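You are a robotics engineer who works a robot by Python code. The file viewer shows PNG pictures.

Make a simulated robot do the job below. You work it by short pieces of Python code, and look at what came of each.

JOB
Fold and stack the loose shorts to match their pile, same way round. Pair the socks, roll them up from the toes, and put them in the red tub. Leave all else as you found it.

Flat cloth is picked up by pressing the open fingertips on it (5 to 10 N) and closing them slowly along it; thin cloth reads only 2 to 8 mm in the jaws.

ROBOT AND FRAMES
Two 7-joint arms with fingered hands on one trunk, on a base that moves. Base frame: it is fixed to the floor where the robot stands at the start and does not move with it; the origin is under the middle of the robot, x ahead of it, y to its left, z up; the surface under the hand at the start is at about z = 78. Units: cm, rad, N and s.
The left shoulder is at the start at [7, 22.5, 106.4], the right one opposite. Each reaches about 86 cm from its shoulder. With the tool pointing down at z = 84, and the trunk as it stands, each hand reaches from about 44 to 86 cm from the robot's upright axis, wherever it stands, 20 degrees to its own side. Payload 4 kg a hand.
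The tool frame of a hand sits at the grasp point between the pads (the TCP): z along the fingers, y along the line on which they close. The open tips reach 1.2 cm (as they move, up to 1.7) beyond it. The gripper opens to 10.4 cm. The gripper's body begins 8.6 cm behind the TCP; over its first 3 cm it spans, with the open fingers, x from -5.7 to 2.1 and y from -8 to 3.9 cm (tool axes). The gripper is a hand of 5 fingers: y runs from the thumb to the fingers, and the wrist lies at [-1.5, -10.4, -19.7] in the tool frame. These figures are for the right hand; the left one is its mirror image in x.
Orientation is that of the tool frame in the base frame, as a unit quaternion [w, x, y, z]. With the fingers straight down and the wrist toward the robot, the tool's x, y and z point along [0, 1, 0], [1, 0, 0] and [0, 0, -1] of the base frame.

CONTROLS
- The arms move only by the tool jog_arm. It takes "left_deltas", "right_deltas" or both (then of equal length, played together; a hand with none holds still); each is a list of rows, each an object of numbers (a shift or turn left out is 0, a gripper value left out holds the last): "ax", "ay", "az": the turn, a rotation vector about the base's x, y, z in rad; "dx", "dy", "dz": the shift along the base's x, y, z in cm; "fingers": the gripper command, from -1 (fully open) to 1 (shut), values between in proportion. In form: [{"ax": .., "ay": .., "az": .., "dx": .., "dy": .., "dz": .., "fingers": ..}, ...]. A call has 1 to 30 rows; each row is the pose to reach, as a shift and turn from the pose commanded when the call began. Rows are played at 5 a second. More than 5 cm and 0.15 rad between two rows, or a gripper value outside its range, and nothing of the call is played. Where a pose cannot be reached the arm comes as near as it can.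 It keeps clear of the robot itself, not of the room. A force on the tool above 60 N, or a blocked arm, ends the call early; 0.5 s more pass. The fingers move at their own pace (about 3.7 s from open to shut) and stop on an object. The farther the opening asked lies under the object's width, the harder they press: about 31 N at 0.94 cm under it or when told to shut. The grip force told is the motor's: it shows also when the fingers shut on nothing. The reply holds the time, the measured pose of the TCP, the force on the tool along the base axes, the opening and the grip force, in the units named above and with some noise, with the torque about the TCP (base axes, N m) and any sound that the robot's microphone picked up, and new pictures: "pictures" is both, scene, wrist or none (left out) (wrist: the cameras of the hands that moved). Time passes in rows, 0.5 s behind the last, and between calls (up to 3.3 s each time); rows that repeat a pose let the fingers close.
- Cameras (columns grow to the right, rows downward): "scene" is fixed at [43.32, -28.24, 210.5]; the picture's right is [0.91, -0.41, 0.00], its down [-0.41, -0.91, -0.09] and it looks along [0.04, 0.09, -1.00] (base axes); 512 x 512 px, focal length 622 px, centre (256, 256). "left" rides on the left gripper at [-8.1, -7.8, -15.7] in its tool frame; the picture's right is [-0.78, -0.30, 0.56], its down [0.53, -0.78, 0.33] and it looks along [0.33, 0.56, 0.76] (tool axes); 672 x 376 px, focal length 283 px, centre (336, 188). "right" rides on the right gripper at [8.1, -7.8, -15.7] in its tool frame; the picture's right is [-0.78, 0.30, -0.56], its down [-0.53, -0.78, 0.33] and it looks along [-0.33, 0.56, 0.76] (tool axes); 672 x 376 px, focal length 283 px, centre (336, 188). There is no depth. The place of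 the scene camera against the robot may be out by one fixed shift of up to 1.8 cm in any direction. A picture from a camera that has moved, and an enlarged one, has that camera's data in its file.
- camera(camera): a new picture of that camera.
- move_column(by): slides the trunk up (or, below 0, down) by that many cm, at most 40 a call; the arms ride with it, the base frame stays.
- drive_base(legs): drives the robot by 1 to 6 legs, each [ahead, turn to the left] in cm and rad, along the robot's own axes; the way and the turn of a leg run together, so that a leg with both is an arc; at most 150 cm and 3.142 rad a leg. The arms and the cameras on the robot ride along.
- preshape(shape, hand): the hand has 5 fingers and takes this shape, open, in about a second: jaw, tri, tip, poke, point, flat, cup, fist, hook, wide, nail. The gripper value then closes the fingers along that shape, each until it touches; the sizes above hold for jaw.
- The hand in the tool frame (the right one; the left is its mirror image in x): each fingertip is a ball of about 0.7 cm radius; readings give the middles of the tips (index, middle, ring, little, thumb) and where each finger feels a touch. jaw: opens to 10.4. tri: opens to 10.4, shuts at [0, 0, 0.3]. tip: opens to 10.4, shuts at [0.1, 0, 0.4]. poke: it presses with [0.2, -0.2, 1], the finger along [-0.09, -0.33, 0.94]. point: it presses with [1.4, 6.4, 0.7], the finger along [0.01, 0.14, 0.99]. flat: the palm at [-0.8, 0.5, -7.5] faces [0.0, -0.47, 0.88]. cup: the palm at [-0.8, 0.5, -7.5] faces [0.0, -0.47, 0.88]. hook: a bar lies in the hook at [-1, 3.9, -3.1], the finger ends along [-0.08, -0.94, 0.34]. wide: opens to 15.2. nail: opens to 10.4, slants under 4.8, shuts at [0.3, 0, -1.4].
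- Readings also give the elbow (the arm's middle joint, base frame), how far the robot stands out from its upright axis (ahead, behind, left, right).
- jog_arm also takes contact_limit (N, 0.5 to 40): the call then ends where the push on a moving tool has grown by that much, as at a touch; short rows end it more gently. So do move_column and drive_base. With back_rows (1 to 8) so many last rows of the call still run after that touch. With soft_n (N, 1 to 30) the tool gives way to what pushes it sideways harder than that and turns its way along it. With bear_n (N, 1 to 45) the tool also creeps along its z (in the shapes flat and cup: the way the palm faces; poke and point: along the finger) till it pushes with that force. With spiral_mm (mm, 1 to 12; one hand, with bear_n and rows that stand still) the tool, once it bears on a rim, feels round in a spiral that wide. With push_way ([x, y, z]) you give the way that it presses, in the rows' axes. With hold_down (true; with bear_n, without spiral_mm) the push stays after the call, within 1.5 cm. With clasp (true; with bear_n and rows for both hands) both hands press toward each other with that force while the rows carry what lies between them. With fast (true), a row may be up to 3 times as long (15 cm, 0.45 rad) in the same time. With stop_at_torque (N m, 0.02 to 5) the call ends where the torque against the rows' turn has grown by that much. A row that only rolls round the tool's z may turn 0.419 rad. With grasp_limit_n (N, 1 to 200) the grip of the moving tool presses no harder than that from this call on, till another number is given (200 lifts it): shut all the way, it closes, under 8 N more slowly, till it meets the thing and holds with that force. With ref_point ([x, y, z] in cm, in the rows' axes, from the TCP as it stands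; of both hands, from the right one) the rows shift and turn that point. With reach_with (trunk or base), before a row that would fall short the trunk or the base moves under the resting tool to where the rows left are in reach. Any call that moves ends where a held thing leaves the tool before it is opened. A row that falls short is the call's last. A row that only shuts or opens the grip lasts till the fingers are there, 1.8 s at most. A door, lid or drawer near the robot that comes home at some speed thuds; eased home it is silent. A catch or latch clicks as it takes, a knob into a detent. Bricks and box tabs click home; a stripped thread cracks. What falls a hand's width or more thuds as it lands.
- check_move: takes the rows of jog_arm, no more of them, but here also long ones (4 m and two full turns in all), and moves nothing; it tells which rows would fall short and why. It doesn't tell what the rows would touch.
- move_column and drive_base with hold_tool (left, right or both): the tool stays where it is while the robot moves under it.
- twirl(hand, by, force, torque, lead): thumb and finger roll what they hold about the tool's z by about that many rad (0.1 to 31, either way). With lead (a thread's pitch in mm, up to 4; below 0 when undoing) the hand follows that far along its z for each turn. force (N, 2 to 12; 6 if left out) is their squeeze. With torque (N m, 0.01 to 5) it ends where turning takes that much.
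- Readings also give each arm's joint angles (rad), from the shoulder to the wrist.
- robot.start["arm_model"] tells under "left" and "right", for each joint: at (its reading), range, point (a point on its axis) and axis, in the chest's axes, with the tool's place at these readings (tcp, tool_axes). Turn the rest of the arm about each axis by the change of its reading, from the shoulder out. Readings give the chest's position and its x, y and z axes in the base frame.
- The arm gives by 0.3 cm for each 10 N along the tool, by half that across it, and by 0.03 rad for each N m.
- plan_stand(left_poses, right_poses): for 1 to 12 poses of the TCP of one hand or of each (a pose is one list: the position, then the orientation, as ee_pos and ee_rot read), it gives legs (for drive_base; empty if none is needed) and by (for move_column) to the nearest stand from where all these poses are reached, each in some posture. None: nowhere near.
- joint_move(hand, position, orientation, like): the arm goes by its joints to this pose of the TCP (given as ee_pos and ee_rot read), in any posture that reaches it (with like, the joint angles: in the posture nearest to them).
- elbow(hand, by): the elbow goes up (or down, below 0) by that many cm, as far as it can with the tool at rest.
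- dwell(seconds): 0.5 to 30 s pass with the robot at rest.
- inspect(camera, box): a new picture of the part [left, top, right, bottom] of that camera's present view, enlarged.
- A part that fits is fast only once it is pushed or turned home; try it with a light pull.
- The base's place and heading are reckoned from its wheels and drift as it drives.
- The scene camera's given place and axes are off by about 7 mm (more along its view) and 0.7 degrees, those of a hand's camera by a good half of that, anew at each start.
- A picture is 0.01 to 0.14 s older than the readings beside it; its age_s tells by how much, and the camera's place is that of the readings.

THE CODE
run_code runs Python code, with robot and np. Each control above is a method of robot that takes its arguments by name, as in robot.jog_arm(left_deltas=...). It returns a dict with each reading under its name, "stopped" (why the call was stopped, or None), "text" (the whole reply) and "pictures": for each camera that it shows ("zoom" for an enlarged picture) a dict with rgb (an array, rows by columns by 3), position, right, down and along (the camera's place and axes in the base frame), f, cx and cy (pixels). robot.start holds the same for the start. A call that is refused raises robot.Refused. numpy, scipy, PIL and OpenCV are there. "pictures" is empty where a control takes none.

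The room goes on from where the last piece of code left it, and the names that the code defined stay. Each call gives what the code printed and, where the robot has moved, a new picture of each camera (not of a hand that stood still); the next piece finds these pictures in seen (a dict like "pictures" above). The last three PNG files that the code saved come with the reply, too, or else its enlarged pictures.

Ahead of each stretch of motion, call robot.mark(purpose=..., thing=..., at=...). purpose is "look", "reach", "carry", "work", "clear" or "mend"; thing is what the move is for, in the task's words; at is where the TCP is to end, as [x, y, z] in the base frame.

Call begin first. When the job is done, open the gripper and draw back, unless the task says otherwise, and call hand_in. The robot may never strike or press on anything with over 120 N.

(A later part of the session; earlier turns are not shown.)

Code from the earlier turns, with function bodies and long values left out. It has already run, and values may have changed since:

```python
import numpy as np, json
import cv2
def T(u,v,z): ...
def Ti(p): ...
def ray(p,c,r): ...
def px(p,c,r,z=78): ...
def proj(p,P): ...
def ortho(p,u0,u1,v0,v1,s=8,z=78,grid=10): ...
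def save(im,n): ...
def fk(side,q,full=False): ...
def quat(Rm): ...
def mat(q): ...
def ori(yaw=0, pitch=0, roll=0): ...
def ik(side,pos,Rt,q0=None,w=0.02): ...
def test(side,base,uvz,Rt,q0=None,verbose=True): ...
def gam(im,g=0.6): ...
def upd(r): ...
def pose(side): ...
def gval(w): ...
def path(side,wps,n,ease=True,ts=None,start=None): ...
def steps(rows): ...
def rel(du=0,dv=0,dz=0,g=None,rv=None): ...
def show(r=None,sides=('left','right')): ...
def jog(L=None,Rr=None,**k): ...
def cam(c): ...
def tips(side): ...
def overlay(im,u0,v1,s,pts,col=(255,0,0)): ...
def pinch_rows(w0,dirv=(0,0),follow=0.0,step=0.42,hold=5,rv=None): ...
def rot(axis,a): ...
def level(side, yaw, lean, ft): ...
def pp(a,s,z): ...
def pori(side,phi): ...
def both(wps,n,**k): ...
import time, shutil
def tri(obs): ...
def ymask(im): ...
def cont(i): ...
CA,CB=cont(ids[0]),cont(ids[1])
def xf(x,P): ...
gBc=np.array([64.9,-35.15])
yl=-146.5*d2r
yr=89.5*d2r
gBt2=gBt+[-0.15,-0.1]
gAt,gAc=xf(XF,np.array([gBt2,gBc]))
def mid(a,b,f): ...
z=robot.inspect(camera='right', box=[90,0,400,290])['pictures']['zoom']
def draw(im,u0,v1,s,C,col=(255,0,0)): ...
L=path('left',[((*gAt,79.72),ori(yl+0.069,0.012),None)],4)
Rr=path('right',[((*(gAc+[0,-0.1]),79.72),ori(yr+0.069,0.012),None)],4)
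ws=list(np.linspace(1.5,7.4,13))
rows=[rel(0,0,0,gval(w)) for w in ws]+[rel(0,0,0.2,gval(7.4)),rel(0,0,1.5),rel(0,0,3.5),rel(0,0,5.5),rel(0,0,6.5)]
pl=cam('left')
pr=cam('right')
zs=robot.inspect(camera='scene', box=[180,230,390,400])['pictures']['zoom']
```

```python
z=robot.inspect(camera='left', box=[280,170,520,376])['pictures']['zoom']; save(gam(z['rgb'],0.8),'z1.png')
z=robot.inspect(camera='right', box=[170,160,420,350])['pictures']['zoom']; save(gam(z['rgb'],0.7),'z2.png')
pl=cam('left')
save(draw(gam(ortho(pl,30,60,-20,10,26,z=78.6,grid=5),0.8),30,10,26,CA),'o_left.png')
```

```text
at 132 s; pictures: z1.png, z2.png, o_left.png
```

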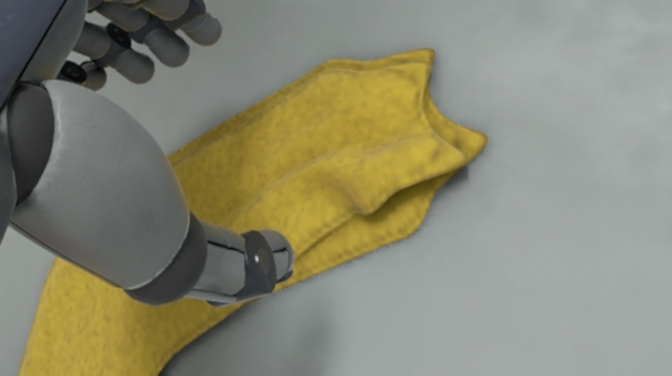

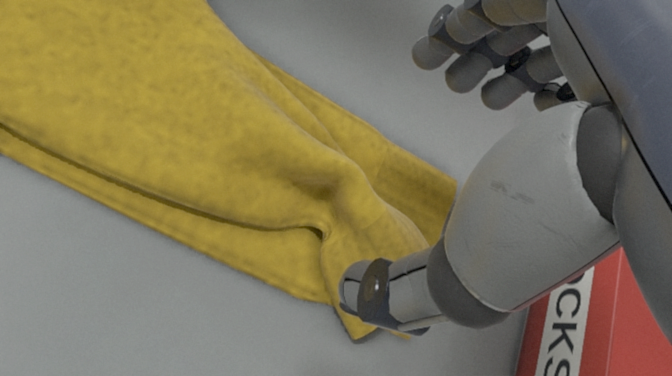

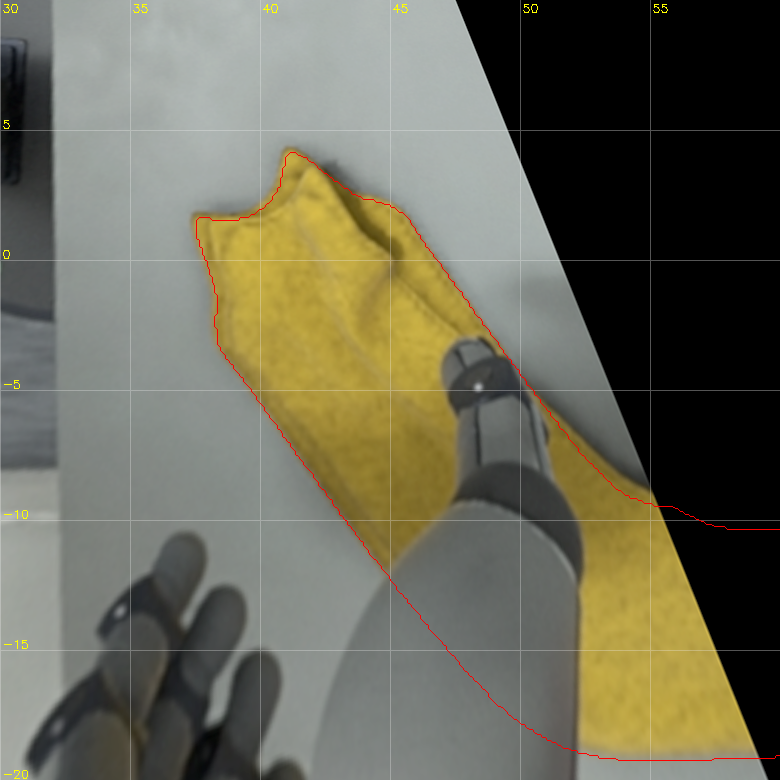

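```python
src='''
import numpy as np, cv2
class Sim:
    def __init__(s,params,nseg=19,l=2.2,rad=0.14):
        P=np.array(params,float); s.B=len(P); s.l=l; s.rad=rad; s.n=nseg+1; n=s.n; s.N=2*n
        s.Leg,s.thy,s.muc,s.mut,s.muf=P.T
        s.kb=981*s.Leg**3/l**2
        x=np.zeros((s.B,2,n,2)); x[...,0]=np.arange(n)*l; x[:,1,:,0]+=0.4; x[:,0,:,1]=rad; x[:,1,:,1]=3*rad
        s.x=x.reshape(s.B,s.N,2); s.v=np.zeros_like(s.x); s.thp=np.zeros((s.B,2,n-2)); s.th=np.zeros((s.B,2,n-2))
        s.sa=np.r_[np.arange(n-1),n+np.arange(n-1)]; s.S=len(s.sa)
        I=np.arange(s.N)[:,None]; s.ok=(I!=s.sa[None])&(I!=s.sa[None]+1)
        s.ft=np.zeros((s.B,s.N,s.S)); s.fg=np.zeros((s.B,s.N)); s.ff=None; s.dt=3.5e-4; s.k=8e5; s.c=None; s.frames=[]
    def near(s,p,r,marg):
        a=s.x[:,s.sa];d=s.x[:,s.sa+1]-a
        w=p[:,:,None]-a[:,None]; t=np.clip((w*d[:,None]).sum(-1)/(d*d).sum(-1)[:,None],0,1)
        return np.linalg.norm(w-t[...,None]*d[:,None],axis=-1)<r+marg
    def run(s,fun,T,r=None,snap=0):
        """fun(t in 0..1)->(B,C,2) circle centres; r (C,) radii"""
        B,N,n,dt,k=s.B,s.N,s.n,s.dt,s.k; ns=int(T/dt); chunk=20
        if fun is None: fun=lambda t:np.full((B,1,2),99.); r=np.array([.7])
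        C=len(r)
        if s.ff is None or s.ff.shape[1]!=C: s.ff=np.zeros((B,C,s.S))
        nch=max(1,ns//chunk); snaps=set(np.round(np.linspace(0,nch-1,snap+1)[1:]).astype(int)) if snap else ()
        X=s.x.reshape(-1,2);Vv=s.v.reshape(-1,2); M=B*N
        def con(p,vp,a,rr,mu,st):
            xa=X[a];d=X[a+1]-xa;w=p-xa;t=np.clip((w[:,0]*d[:,0]+w[:,1]*d[:,1])/(d[:,0]**2+d[:,1]**2),0,1)
            e=w-t[:,None]*d;dist=np.hypot(e[:,0],e[:,1])+1e-9;nx=e[:,0]/dist;ny=e[:,1]/dist
            vr=vp-(Vv[a]*(1-t)[:,None]+Vv[a+1]*t[:,None]);vn=vr[:,0]*nx+vr[:,1]*ny;vt=-vr[:,0]*ny+vr[:,1]*nx
            pen=rr-dist;fn=np.maximum(k*pen-250*vn,0)*(pen>0);cap=mu*fn
            st=np.clip(st-0.5*k*vt*dt,-cap,cap);f=np.clip(st-120*vt,-cap,cap)
            return fn*nx-f*ny,fn*ny+f*nx,t,st
        for ch in range(nch):
            c0=fun(ch/nch);c1=fun((ch+1)/nch);vc=(c1-c0)/(chunk*dt)
            b,i,j=np.nonzero(s.near(s.x,2*s.rad,0.35)&s.ok); pi=b*N+i; pa=b*N+s.sa[j]; mu=s.muc[b]; st=s.ft[b,i,j]
            b2,i2,j2=np.nonzero(s.near(c0,r[None,:,None]+s.rad,0.45)); qa=b2*N+s.sa[j2]; mu2=s.muf[b2]; st2=s.ff[b2,i2,j2]; rr=r[i2]+s.rad; cp=c0[b2,i2].copy(); cv=vc[b2,i2]
            idx=np.r_[pi,pa,pa+1,qa,qa+1]
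            for _ in range(chunk):
                x=s.x.reshape(B,2,n,2);v=s.v.reshape(B,2,n,2);F=np.zeros_like(x)
                d=x[:,:,1:]-x[:,:,:-1];L=np.hypot(d[...,0],d[...,1]);u=d/L[...,None];dv=v[:,:,1:]-v[:,:,:-1]
                fs=(k*(L-s.l)+150*(dv*u).sum(-1))[...,None]*u
                th=np.arctan2(u[:,:,:-1,0]*u[:,:,1:,1]-u[:,:,:-1,1]*u[:,:,1:,0],(u[:,:,:-1]*u[:,:,1:]).sum(-1))
                dth=(th-s.th+np.pi)%(2*np.pi)-np.pi; s.th=s.th+dth
                y=s.thy[:,None,None]; s.thp=np.clip(np.clip(s.thp,s.th-y,s.th+y),-1.6,1.6)
                m=s.kb[:,None,None]*(s.th-s.thp)+25*dth/dt
                q=np.zeros((B,2,n-1));q[:,:,1:]-=m;q[:,:,:-1]+=m;q/=L
                fs[...,0]+=q*u[...,1];fs[...,1]-=q*u[...,0]
                F[:,:,:-1]+=fs;F[:,:,1:]-=fs;F=F.reshape(-1,2)
                fx,fy,t,st=con(X[pi],Vv[pi],pa,2*s.rad,mu,st)
                gx,gy,t2,st2=con(cp,cv,qa,rr,mu2,st2);cp+=cv*dt
                F[:,0]+=np.bincount(idx,np.r_[fx,-fx*(1-t),-fx*t,-gx*(1-t2),-gx*t2],M);F[:,1]+=np.bincount(idx,np.r_[fy,-fy*(1-t),-fy*t,-gy*(1-t2),-gy*t2],M)
                pen=s.rad-s.x[...,1];fn=np.maximum(1.5*k*pen-400*s.v[...,1],0)*(pen>0);cap=s.mut[:,None]*fn
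                s.fg=np.clip(s.fg-0.5*k*s.v[...,0]*dt,-cap,cap);F[:,0]+=np.clip(s.fg-150*s.v[...,0],-cap,cap).ravel();F[:,1]+=fn.ravel()-981
                Vv+=dt*(F-5*Vv);X+=dt*Vv
            s.ft[:]=0;s.ft[b,i,j]=st;s.ff[:]=0;s.ff[b2,i2,j2]=st2
            if ch in snaps: s.frames.append((s.x.copy(),c1.copy(),r))
    def wind(s): return s.th.sum(-1).mean(-1)/(2*np.pi)
    def packet(s):
        out=[]
        for x in s.x.reshape(s.B,2,s.n,2):
            up=x[...,1]>0.75; xs=x[...,0]
            out.append((xs.min()-s.rad,(xs[up].max() if up.any() else xs.min())+s.rad,x[...,1].max()+s.rad))
        return np.array(out)
    def image(s,frames=None,W=17,H=10,sc=9,rows=None):
        frames=s.frames if frames is None else frames; R=[]
        for b in (range(s.B) if rows is None else rows):
            row=[]
            for x,c,r in frames:
                im=np.full((int(H*sc),int(W*sc),3),255,np.uint8); x0=x[b,:,0].min()-3
                f=lambda p:np.round(np.stack([(p[...,0]-x0)*sc,(H-0.4-p[...,1])*sc],-1)*8).astype(np.int32)
                for cc,rr in zip(c[b],r):
                    if abs(cc).max()<90: cv2.circle(im,tuple(map(int,f(cc))),int(rr*sc*8),(160,160,160),-1,cv2.LINE_AA,3)
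                for ch,col in ((0,(200,0,0)),(1,(0,0,200))): cv2.polylines(im,[f(x[b,ch*s.n:(ch+1)*s.n])],False,col,2,cv2.LINE_AA,3)
                cv2.putText(im,'%.0f'%(x0+3),(2,10),0,0.35,(0,0,0),1); im[:,0]=0;im[-1]=0; row.append(im)
            R.append(np.hstack(row))
        return np.vstack(R)
'''
open('sim2d.py','w').write(src); exec(src)
# side-view hand: y thumb(-)/fingers(+), z along the fingers
def hand(tcp,pitch,w,sign=1):
    """tcp (B,2); pitch>0: tool z leans toward +x; sign=1: thumb at the rear. returns circles"""
    tcp=np.atleast_2d(tcp); B=len(tcp); w=np.broadcast_to(w,(B,)); pitch=np.broadcast_to(pitch,(B,)); h=w/2+0.72
    out=[]
    for sg,base in ((-1,(-3.6,-5.0)),(1,(3.8,-5.0))):
        tip=np.stack([sg*h,np.full(B,0.33)],-1); bs=np.stack([base[0]+sg*0.32*(h-0.72),np.full(B,base[1])],-1)
        d=bs-tip; d/=np.linalg.norm(d,axis=1)[:,None]
        for s_ in np.arange(0,5.1,0.5): out.append(tip+d*s_)
    o=np.stack(out,1); y=sign*o[...,0]; z=o[...,1]; c=np.cos(pitch)[:,None]; s=np.sin(pitch)[:,None]
    return tcp[:,None]+np.stack([y*c+z*s,y*s-z*c],-1)
HR=np.tile(np.linspace(0.7,0.9,11),2)
PAR=[(1.0,0.7,0.8,0.5,1.2),(1.5,0.7,0.8,0.5,1.2),(2.0,0.5,0.8,0.5,1.2),(1.5,3,0.6,0.6,1.0),(1.5,0.4,1.0,0.4,1.5),(1.0,3,0.5,0.5,1.0)]
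def keys(ks,sign=1,f=hand):
    """ks: list of (t,x,z,pitch,w), entries scalar or (B,)"""
    B=max(np.size(v) for k in ks for v in k); ts=np.array([k[0] for k in ks],float)
    A=np.array([[np.broadcast_to(v,(B,)) for v in k[1:]] for k in ks],float)
    def fun(t):
        t=t*ts[-1]; i=min(np.searchsorted(ts,t,'right')-1,len(ts)-2); a=A[i]+(A[i+1]-A[i])*(t-ts[i])/(ts[i+1]-ts[i])
        return f(a[:2].T,a[2],a[3],sign)
    return fun,ts[-1]
t0=time.time(); S=Sim(PAR); o=np.ones(S.B)
f,Tt=keys([(0,2.6*o,3,0,4.6),(0.3,2.6,1.5,0,4.6),(1.3,4.6,1.5,0,0.95),(1.8,5,4,-0.2,0.95),(2.5,9,3,-0.7,0.95),(3.0,10,3.4,-0.7,4),(3.6,14,4,-0.7,4),(4,16,8,-0.7,4)])
S.run(f,Tt,HR,snap=8); print(time.time()-t0,S.wind().round(2))
save(S.image(),'sim.png')
```

```text
3.8937180042266846 [-0.11 -0.11 -0.11 -0.16 -0.11 -0.11]
at 132 s; pictures: sim.png
```

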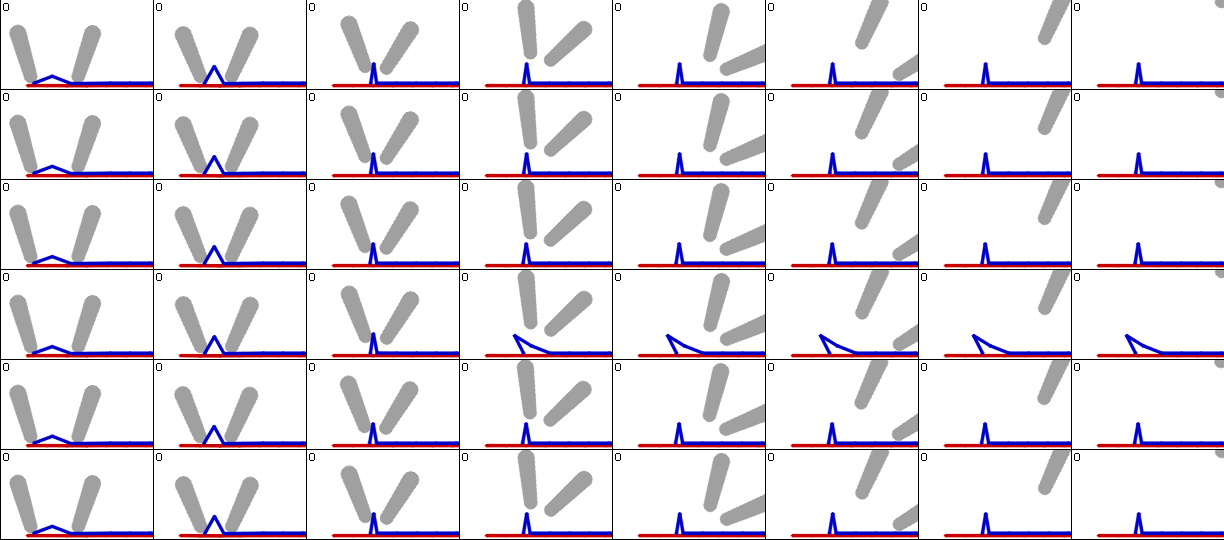

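```python
import copy
def fresh(): return Sim(PAR)
o=np.ones(len(PAR))
# A: pinch both toes, carry forward, tip over, let go, brush on
S=fresh()
f,Tt=keys([(0,3.0*o,3,0,5.6),(0.3,3.0,1.45,0,5.6),(0.35,3.0,1.45,0,5.6),(1.3,5.3,1.45,0,0.8),(1.8,6.2,4,-0.2,0.8),(2.5,10.5,3,-0.7,0.8),(3.0,11.3,3.0,-0.7,3),(3.4,12.5,2.2,-0.2,4),(4.2,19,2.0,0,4),(4.5,20,8,0,4)])
S.run(f,Tt,HR,snap=10); print(S.wind().round(2))
save(S.image(W=15,sc=9),'sim.png')
```

```text
[-0.   -0.   -0.09 -0.   -0.   -0.  ]
at 132 s; pictures: sim.png
```

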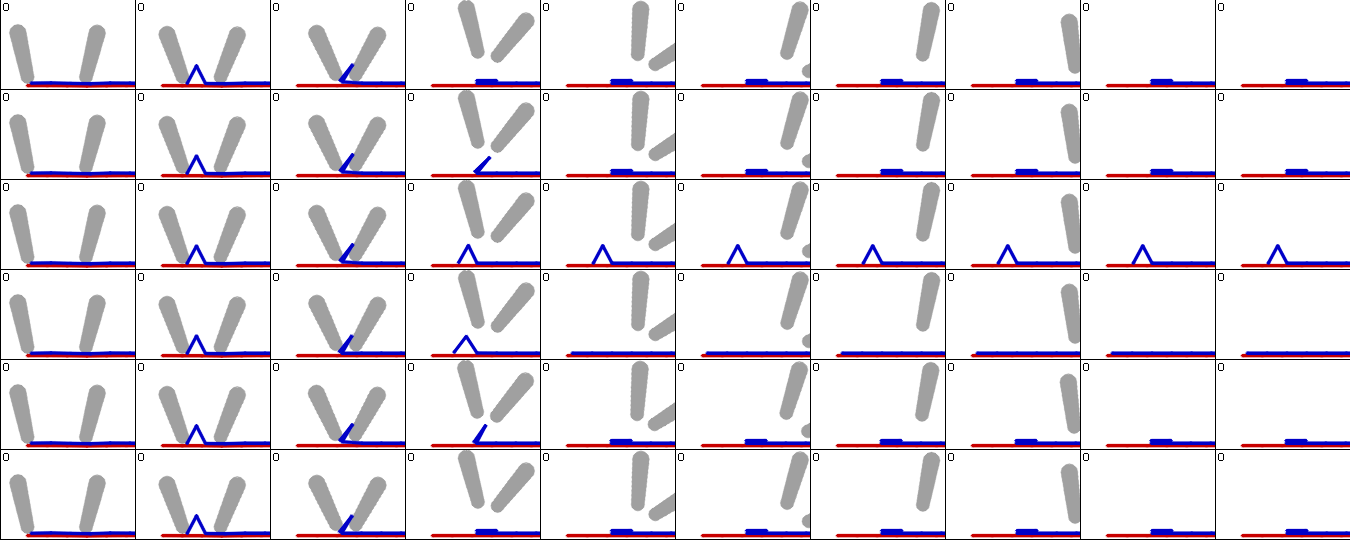

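```python
def rod(tcp,pitch,w,sign=1):
    tcp=np.atleast_2d(tcp);B=len(tcp);pitch=np.broadcast_to(pitch,(B,)); s_=np.arange(0,5.1,0.5)[None]
    return tcp[:,None]+np.stack([-np.sin(pitch)[:,None]*s_,np.cos(pitch)[:,None]*s_],-1)
RR_=np.linspace(0.7,0.9,11)
def first(wd=4.4):
    S=fresh(); ks=[]
    for i,a in enumerate(np.linspace(-0.4,2.75,12)):
        ks.append((i*0.12,(wd-(wd-0.6)*np.cos(a)-0.9*np.sin(a))*o,(wd-0.6)*np.sin(a)-0.9*np.cos(a)+0.3,0,0))
    ks.append((1.8,ks[-1][1],9,0,0))
    f,Tt=keys(ks,f=lambda t,p,w,s:np.atleast_2d(t)[:,None]); S.run(f,Tt,np.array([.7]),snap=3); S.frames=S.frames[-1:]; return S
S0=first(); print(S0.wind().round(2),S0.packet().round(1))
def arc_stroke(S,pitch=0.7,reach=0.9,dig=0.3,snap=5):
    xr,xf_,h=S.packet().T; w=xf_-xr
    # fingertip under the rear edge, then up and over about the front edge
    ks=[(0,xr-1.5,0.72*o,pitch,0),(0.3,xr-0.4+dig,0.72,pitch,0)]
    Rr_=w*reach
    for i,a in enumerate(np.linspace(0.25,2.5,9)):
        ks.append((0.5+0.15*i,xf_-0.3-Rr_*np.cos(a),0.9+Rr_*np.sin(a)*0.85+a*0.35,pitch*(1-a/3),0))
    ks.append((2.1,ks[-1][1]+1,10,0,0))
    f,Tt=keys(ks,f=rod); S.run(f,Tt,RR_,snap=snap)
S=copy.deepcopy(S0); arc_stroke(S,snap=6); print(S.wind().round(2)); arc_stroke(S,snap=4); print(S.wind().round(2))
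save(S.image(W=14,sc=9),'sim.png')
```

```text
[ 0.39  0.24  0.23 -0.    0.39 -0.  ] [[ 2.1  3.1  2.3]
 [-0.1  0.1  0.8]
 [-0.1  4.9  1.1]
 [-0.1  0.1  0.6]
 [ 2.1  3.1  2.3]
 [-0.1  0.1  0.6]]
[ 0.42  0.24  0.23 -0.    0.41 -0.  ]
[ 0.42  0.24  0.23 -0.    0.24 -0.  ]
at 132 s; pictures: sim.png
```

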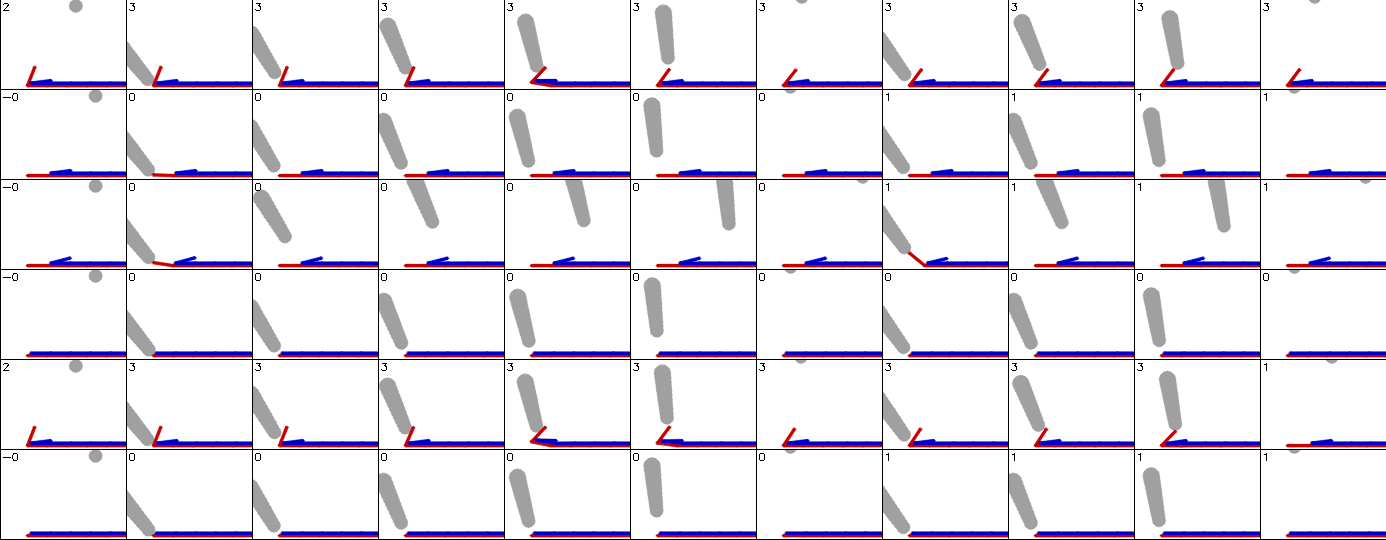

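```python
def seeded(angles,shift=0.6,params=None):
    """angles: turn at the hinges, from the table inward (rad, curling over forward)"""
    S=Sim(PAR if params is None else params); n=S.n; k=len(angles)
    for ch in range(2):
        p=np.zeros((n,2)); p[k:,0]=np.arange(n-k)*S.l+k*S.l+shift*ch; p[k:,1]=S.rad*(1+2*ch); a=np.pi
        for i,t in enumerate(angles):
            a-=t; p[k-1-i]=p[k-i]+S.l*(1-0.0*ch)*np.array([np.cos(a),np.sin(a)])
        S.x[:,ch*n:(ch+1)*n]=p
        d=np.diff(p,axis=0); an=np.unwrap(np.arctan2(d[:,1],d[:,0])); S.th[:,ch]=np.diff(an); S.thp[:,ch]=np.clip(np.diff(an),-1.6,1.6)
    return S
S0=seeded([2.2,0.2]); f,Tt=keys([(0,5*o,5,0,0),(0.5,7.5,1.9,0,0),(0.7,7.5,1.9,0,0),(1.0,7.5,9,0,0)],f=rod); S0.run(f,Tt,RR_,snap=1)
print(S0.wind().round(2),S0.packet().round(1))
S=copy.deepcopy(S0); arc_stroke(S,snap=6); print(S.wind().round(2)); arc_stroke(S,snap=4); print(S.wind().round(2))
save(S.image(W=14,sc=9),'sim.png')
```

```text
[0.53 0.53 0.53 0.53 0.53 0.53] [[4.3 8.  2. ]
 [4.3 8.  1.9]
 [4.3 7.9 2. ]
 [4.3 8.1 1.9]
 [4.3 7.9 2. ]
 [4.3 8.1 1.9]]
[0.53 0.53 0.53 0.53 0.53 0.53]
[0.53 0.53 0.53 0.53 0.53 0.53]
at 132 s; pictures: sim.png
```

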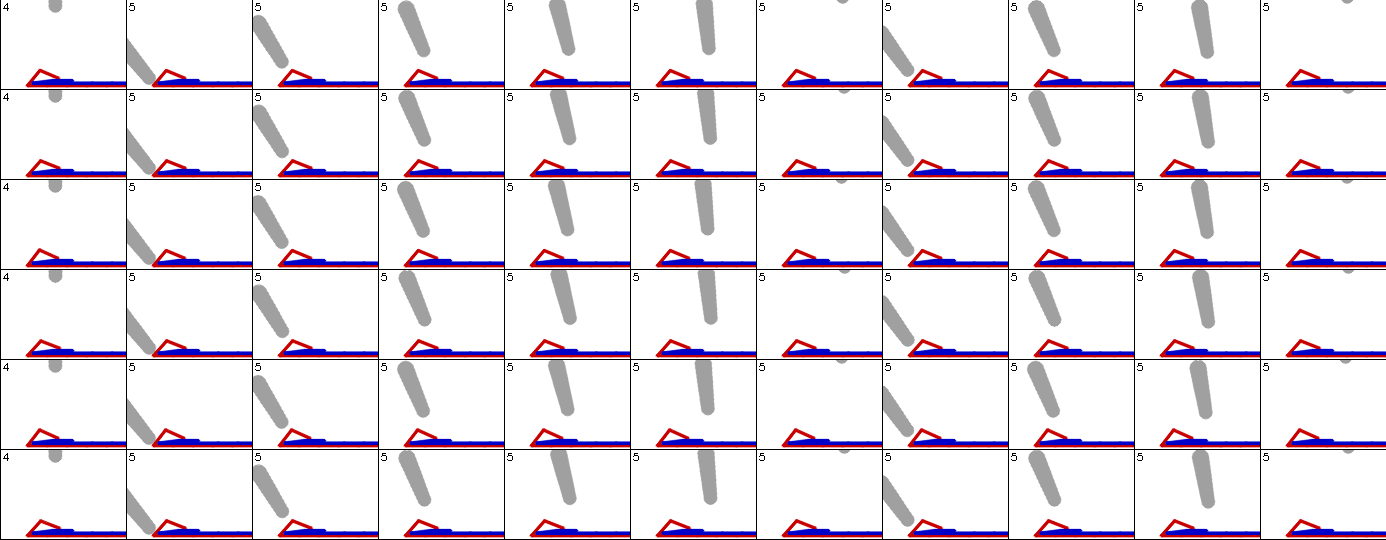

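```python
def tuck(S,k,span,wend,tilt=0.7,snap=5,sign=1,xr_off=None,back=2.5):
    xr=S.packet()[:,0]
    if k==0: a=xr+1.3; zr=0.46
    else: a=xr-0.9 if xr_off is None else xr+xr_off; zr=0.46
    w0=span-1.44; z0=zr+0.7+0.33
    c0=a+span/2; c1=a+(wend+1.44)/2+0.5*(w0-wend)/2
    ks=[(0,c0,7*o,0,w0),(0.4,c0,z0,0,w0),(1.5,c1,z0,0,wend),(1.7,c1-0.2,z0+0.8,0.05,wend),(2.3,c1-back,z0+1.0+wend*0.35,tilt,wend),
        (2.7,c1-back-0.8,z0+1.7+wend*0.35,tilt,wend+2.5),(3.3,c1-back-7,z0+2.2+wend*0.35,tilt,wend+2.5),(3.6,c1-back-8,10,tilt,wend+2.5)]
    f,Tt=keys(ks,sign=sign); S.run(f,Tt,HR,snap=snap)
S=fresh()
tuck(S,0,6.6,0.9,snap=9); print(S.wind().round(2),S.packet().round(1).tolist())
save(S.image(W=15,sc=10),'sim.png'); S.frames=[]
tuck(S,1,10,1.5,snap=9); print(S.wind().round(2),S.packet().round(1).tolist())
save(S.image(W=15,sc=10),'sim2.png'); S.frames=[]; S2_=copy.deepcopy(S)
tuck(S,2,11,2.0,snap=9); print(S.wind().round(2),S.packet().round(1).tolist())
save(S.image(W=15,sc=10),'sim3.png'); S.frames=[]
```

```text
[ 0.  0.  0. -0.  0.  0.] [[-0.2, 3.5, 2.7], [-0.2, 3.5, 2.7], [-0.2, 3.4, 2.7], [-0.2, 3.4, 2.6], [-0.3, 3.5, 2.7], [-0.1, 4.0, 2.1]]
[ 0.    0.   -0.25 -0.    0.    0.  ] [[-1.7, 2.5, 2.0], [-1.7, 0.7, 2.2], [-4.0, -1.5, 1.9], [-1.1, 1.0, 2.8], [-3.4, 2.4, 2.7], [-0.2, 2.8, 3.0]]
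[ 0.    0.   -0.27 -0.   -0.16 -0.  ] [[-4.1, 0.9, 3.0], [-3.3, -0.9, 2.2], [-4.7, -1.1, 2.9], [-2.6, 0.4, 2.3], [-6.7, -1.4, 3.4], [-1.0, 2.7, 2.9]]
at 132 s; pictures: sim.png, sim2.png, sim3.png
```

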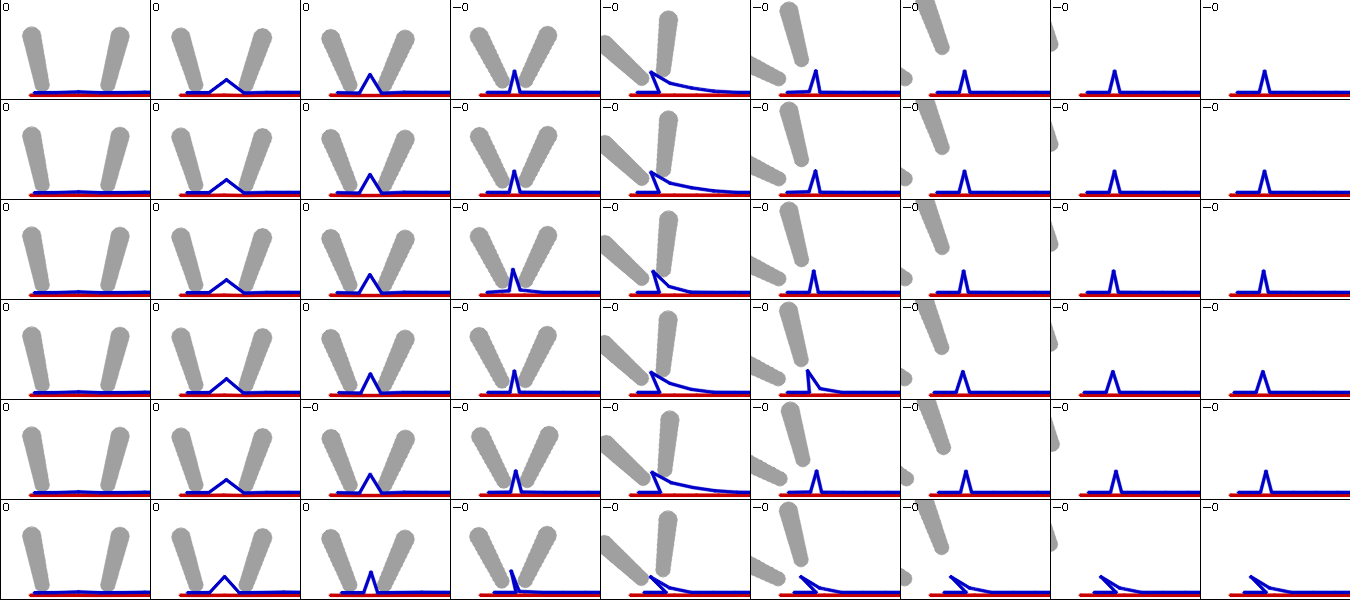

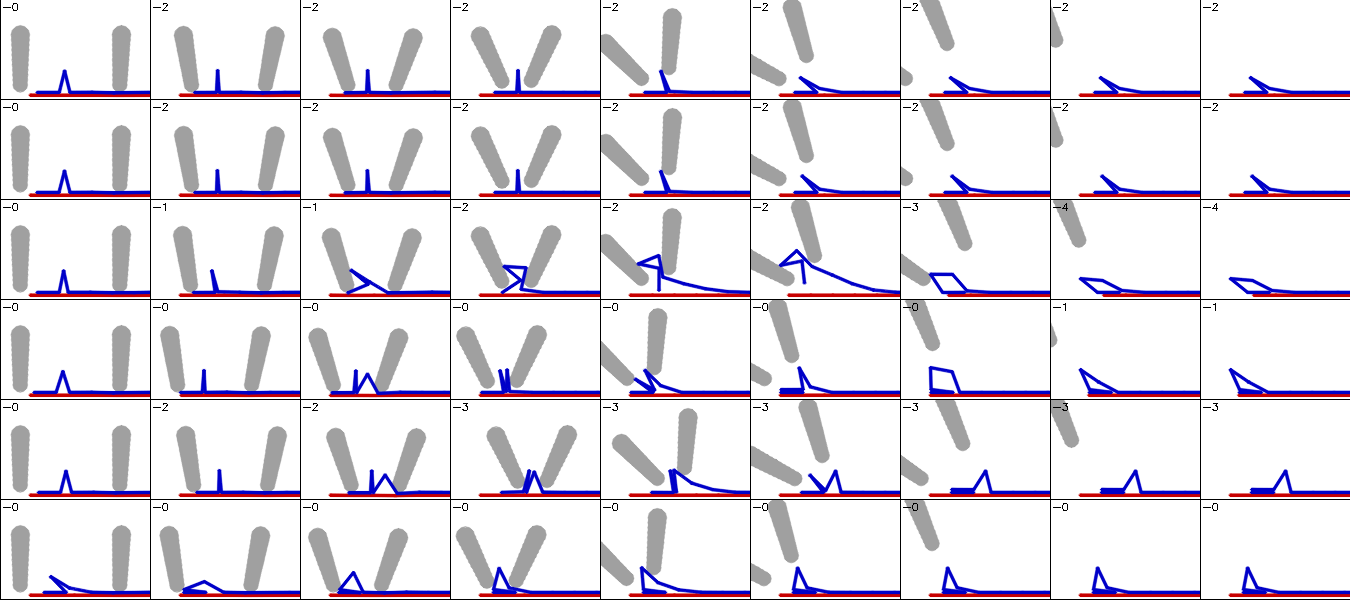

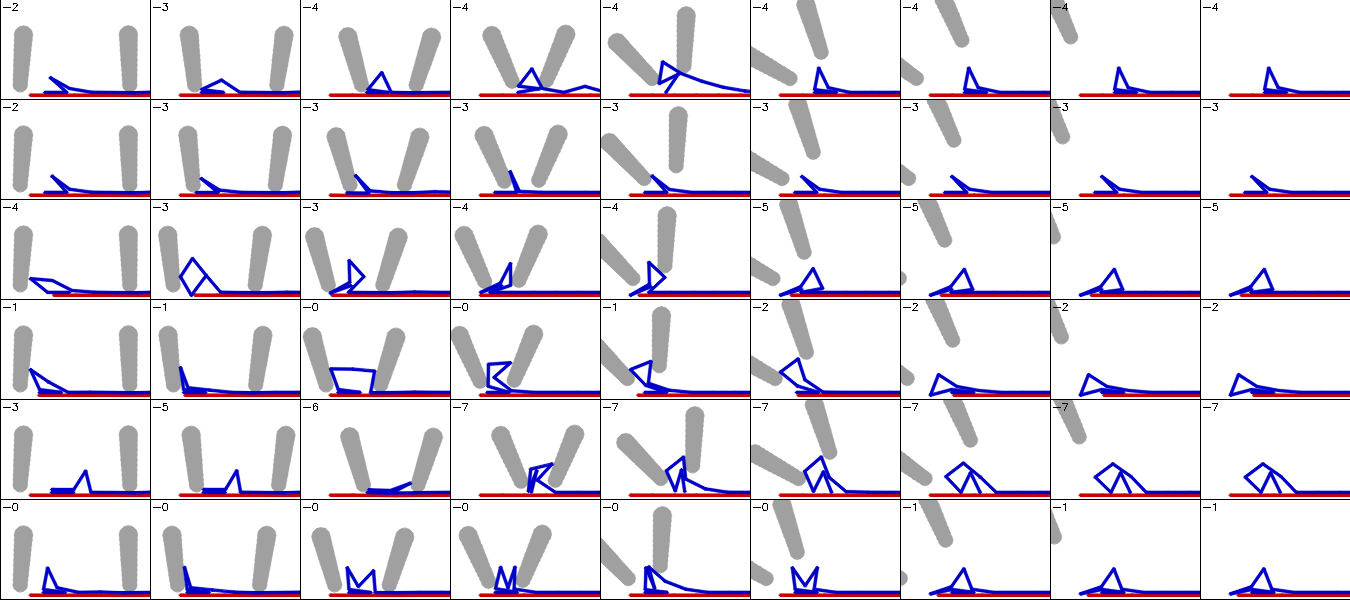

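```python
src1=src.replace("s.N=2*n","s.N=n").replace("x=np.zeros((s.B,2,n,2)); x[...,0]=np.arange(n)*l; x[:,1,:,0]+=0.4; x[:,0,:,1]=rad; x[:,1,:,1]=3*rad","x=np.zeros((s.B,1,n,2)); x[...,0]=np.arange(n)*l; x[:,0,:,1]=rad")
src1=src1.replace("(s.B,2,n-2)","(s.B,1,n-2)").replace("np.r_[np.arange(n-1),n+np.arange(n-1)]","np.arange(n-1)").replace("reshape(B,2,n,2)","reshape(B,1,n,2)").replace("(B,2,n-1)","(B,1,n-1)").replace("reshape(s.B,2,s.n,2)","reshape(s.B,1,s.n,2)").replace("((0,(200,0,0)),(1,(0,0,200)))","((0,(200,0,0)),)").replace("False,col,2,","False,col,3,").replace("class Sim:","class Sim1:").replace("rad=0.14","rad=0.27")
src1=src1.replace("F[:,1]+=fn.ravel()-981","F[:,1]+=fn.ravel()-981").replace("pen=s.rad-s.x[...,1];","pen=s.rad+s.bump-s.x[...,1];").replace("s.frames=[]","s.frames=[]; s.bump=np.random.RandomState(1).uniform(0,0.06,(s.B,s.N))",1)
exec(src1)
def mk(l=2.2,params=None):
    S=Sim1(PAR if params is None else params,nseg=int(round(42/l)),l=l); S.run(None,0.1); return S
def tuck(S,k,span,wend,tilt=0.7,snap=5,sign=1,xr_off=None,back=2.5,lift=1.0,zr=0.36):
    xr=S.packet()[:,0]
    a=xr+(1.3 if k==0 else -0.9) if xr_off is None else xr+xr_off
    w0=span-1.44; z0=zr+0.7+0.33
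    c0=a+span/2; c1=c0
    ks=[(0,c0,7*o,0,w0),(0.4,c0,z0,0,w0),(1.5,c1,z0,0,wend),(1.8,c1-0.1,z0+lift+0.5,0.1,wend),(2.5,c1-back,z0+1.0+wend*0.35,tilt,wend),
        (2.9,c1-back-0.8,z0+1.7+wend*0.35,tilt,wend+2.5),(3.5,c1-back-7,z0+1.2+wend*0.35,tilt*0.7,wend+2.5),(3.8,c1-back-8,10,tilt,wend+2.5)]
    f,Tt=keys(ks,sign=sign); S.run(f,Tt,HR,snap=snap)
S=mk()
for k,(span,wend,nm) in enumerate([(7.5,0.85,'sim.png'),(10,1.3,'sim2.png'),(11.5,1.8,'sim3.png')]):
    tuck(S,k,span,wend,snap=9,back=4); print(S.wind().round(2),S.packet().round(1).tolist())
    save(S.image(W=15,sc=10),nm); S.frames=[]
```

```text
[-0.  0.  0. -0.  0. -0.] [[2.1, 5.2, 2.7], [2.0, 5.1, 2.8], [1.8, 4.1, 2.7], [0.8, 4.1, 2.7], [2.2, 4.2, 2.7], [2.0, 5.1, 2.7]]
[-0.    0.   -0.5  -0.5  -0.54 -0.  ] [[2.1, 5.8, 3.1], [1.7, 7.5, 2.7], [-0.6, 4.2, 2.0], [0.5, 3.2, 2.4], [-4.6, -1.9, 1.1], [1.8, 4.7, 3.1]]
[-0.    0.   -1.07 -0.5  -1.   -0.  ] [[2.3, 7.7, 3.3], [-0.8, 7.5, 3.1], [-2.8, 2.1, 2.9], [-1.6, 6.5, 2.3], [-3.5, 0.8, 2.8], [0.9, 3.7, 4.0]]
at 132 s; pictures: sim.png, sim2.png, sim3.png
```

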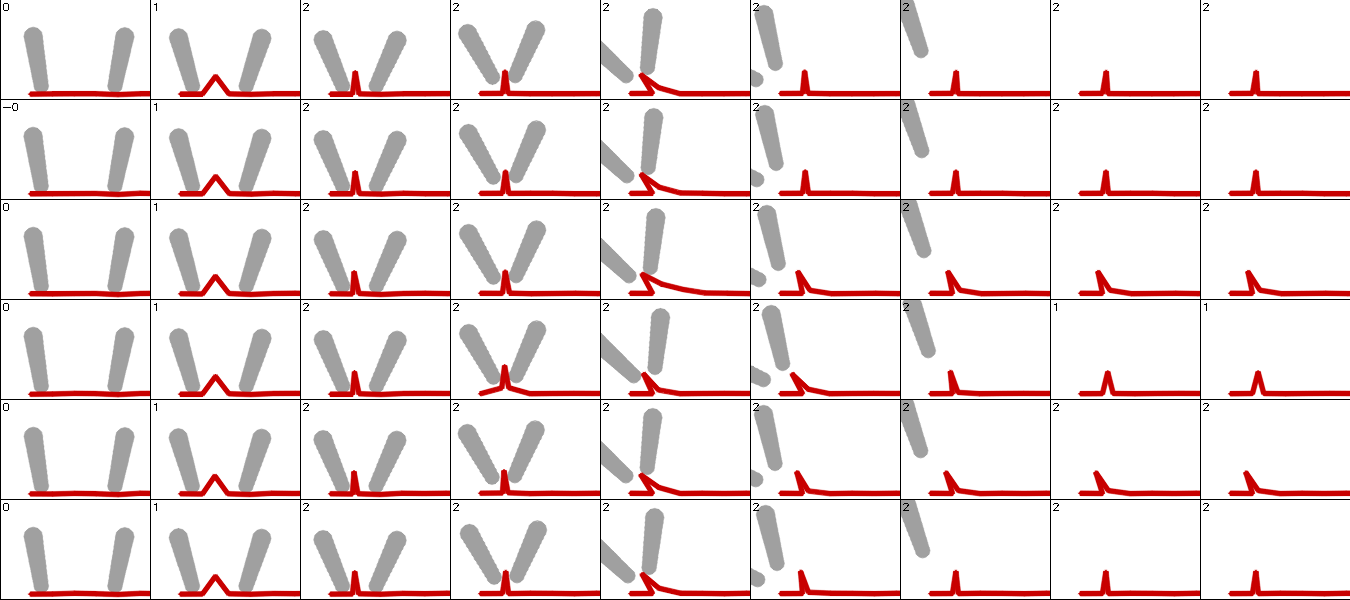

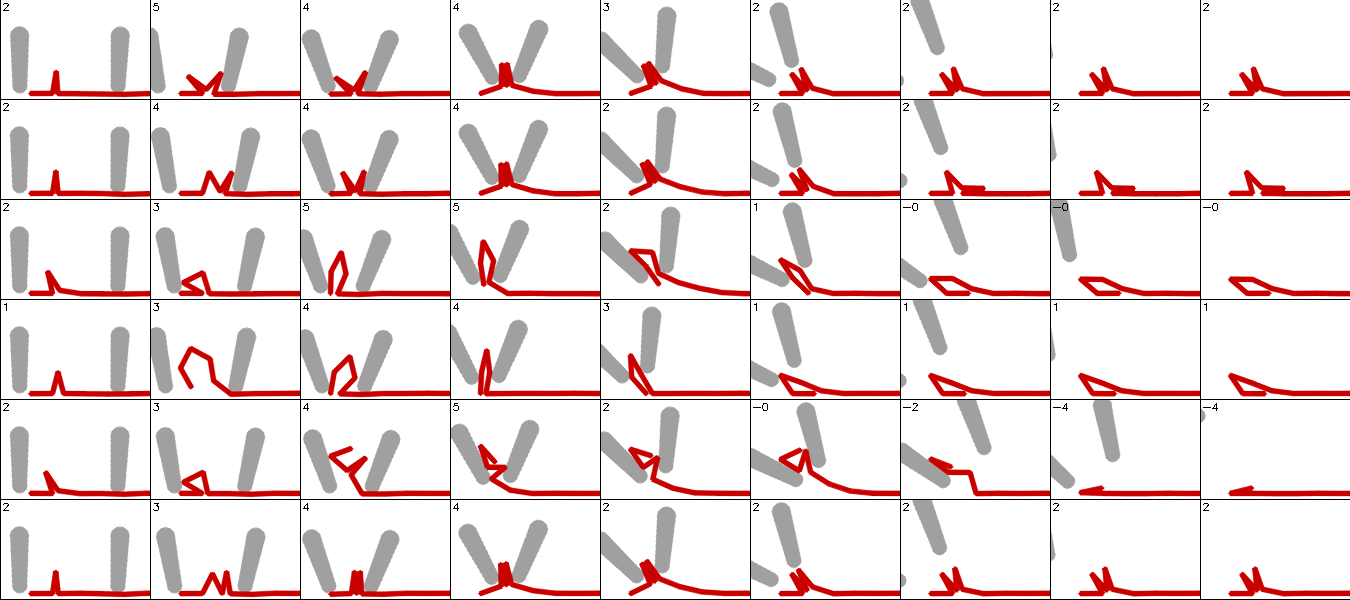

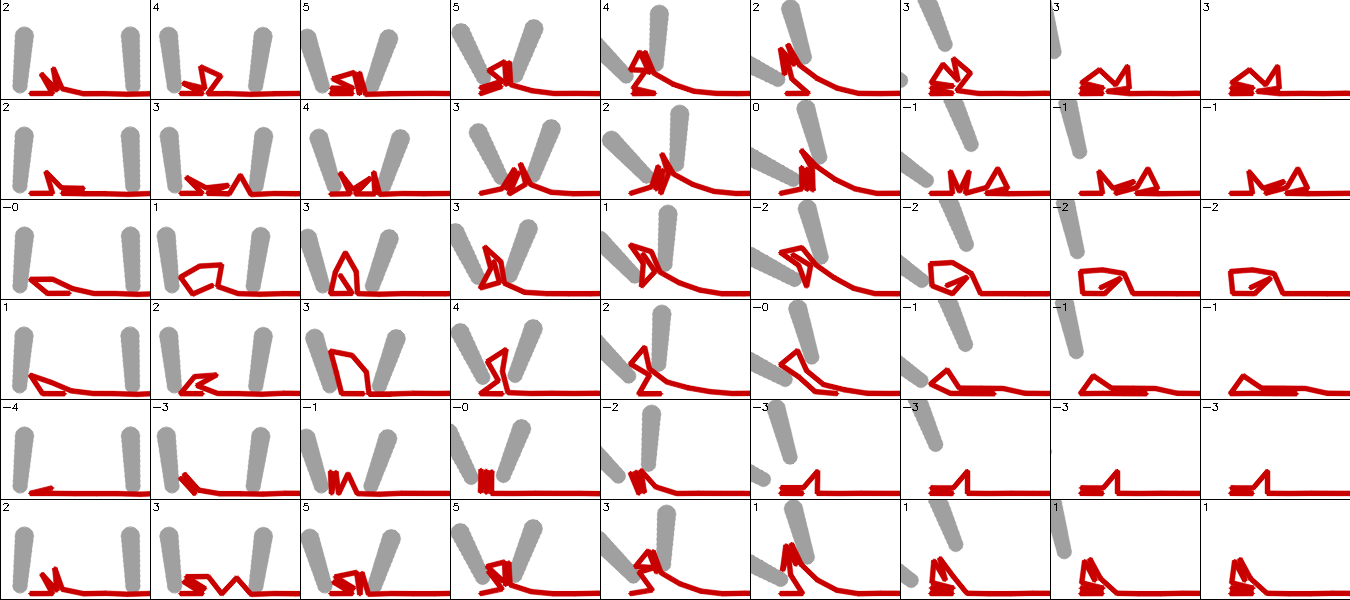

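```python
def spiral(turns,r0=1.1,l=2.2,params=None,gap=0.75):
    S=Sim1(PAR if params is None else params,nseg=int(round(42/l)),l=l); n=S.n
    a=np.linspace(0,turns*2*np.pi,2000); Rout=r0+gap*turns; rr=Rout-gap*a/(2*np.pi)
    C=np.c_[-rr*np.sin(a),Rout-rr*np.cos(a)+S.rad]; pts=[C[0]]
    for c in C:
        if np.linalg.norm(c-pts[-1])>=l: pts.append(pts[-1]+(c-pts[-1])/np.linalg.norm(c-pts[-1])*l)
    k=len(pts)-1; p=np.r_[np.array(pts[::-1]),np.c_[np.arange(1,n-k)*l,np.full(n-k-1,S.rad)]]; p[:,0]+=k*l
    S.x[:]=p; d=np.diff(p,axis=0); an=np.unwrap(np.arctan2(d[:,1],d[:,0])); S.th[:,0]=np.diff(an); S.thp[:,0]=np.clip(np.diff(an),-1.6,1.6)*0.5
    S.run(None,0.6,snap=1); return S
def plate(tcp,pitch,w,sign=1):
    tcp=np.atleast_2d(tcp);B=len(tcp);pitch=np.broadcast_to(pitch,(B,)); s_=np.arange(0,14.1,0.5)[None]
    return tcp[:,None]+np.stack([-np.cos(pitch)[:,None]*s_,np.sin(pitch)[:,None]*s_],-1)
PR_=np.full(29,0.8)
def palm(S,frac=0.75,dist=18,snap=6,grow=0.03):
    xr,xf_,h=S.packet().T; z=np.maximum(h*frac,1.3)+0.8
    f,Tt=keys([(0,xf_+0.5,h+1.5,0,0),(0.4,xf_+0.5,z,0,0),(2.6,xf_+0.5+dist,z+grow*dist,0,0),(2.9,xf_+0.5+dist,10,0,0)],f=plate); S.run(f,Tt,PR_,snap=snap)
for nm,(tn,l) in zip(('sim.png','sim2.png','sim3.png'),[(1.0,2.2),(1.4,2.2),(1.2,1.5)]):
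    S=spiral(tn,l=l); print(tn,l,S.wind().round(2),S.packet()[:,2].round(1)); palm(S,snap=6); print(S.wind().round(2)); palm(S,snap=3); print(S.wind().round(2))
    save(S.image(W=15,sc=9),nm)
```

```text
1.0 2.2 [0.5  0.57 0.56 0.55 0.58 0.58] [1.1 2.  1.9 1.7 2.1 2.2]
[0.5  0.53 0.53 0.52 0.54 0.5 ]
[0.5  0.52 0.53 0.52 0.52 0.5 ]
1.4 2.2 [1.   1.01 1.   1.   1.   1.  ] [2.7 2.8 2.9 2.7 2.8 2.8]
[1.   1.   1.   1.   1.   0.99]
[1.   1.   1.   1.   1.   0.99]
1.2 1.5 [1.   1.   1.   1.01 1.   1.  ] [1.9 1.9 2.6 2.6 1.9 2. ]
[1. 1. 1. 1. 1. 1.]
[1.   1.   1.   1.01 1.   1.  ]
at 132 s; pictures: sim.png, sim2.png, sim3.png
```

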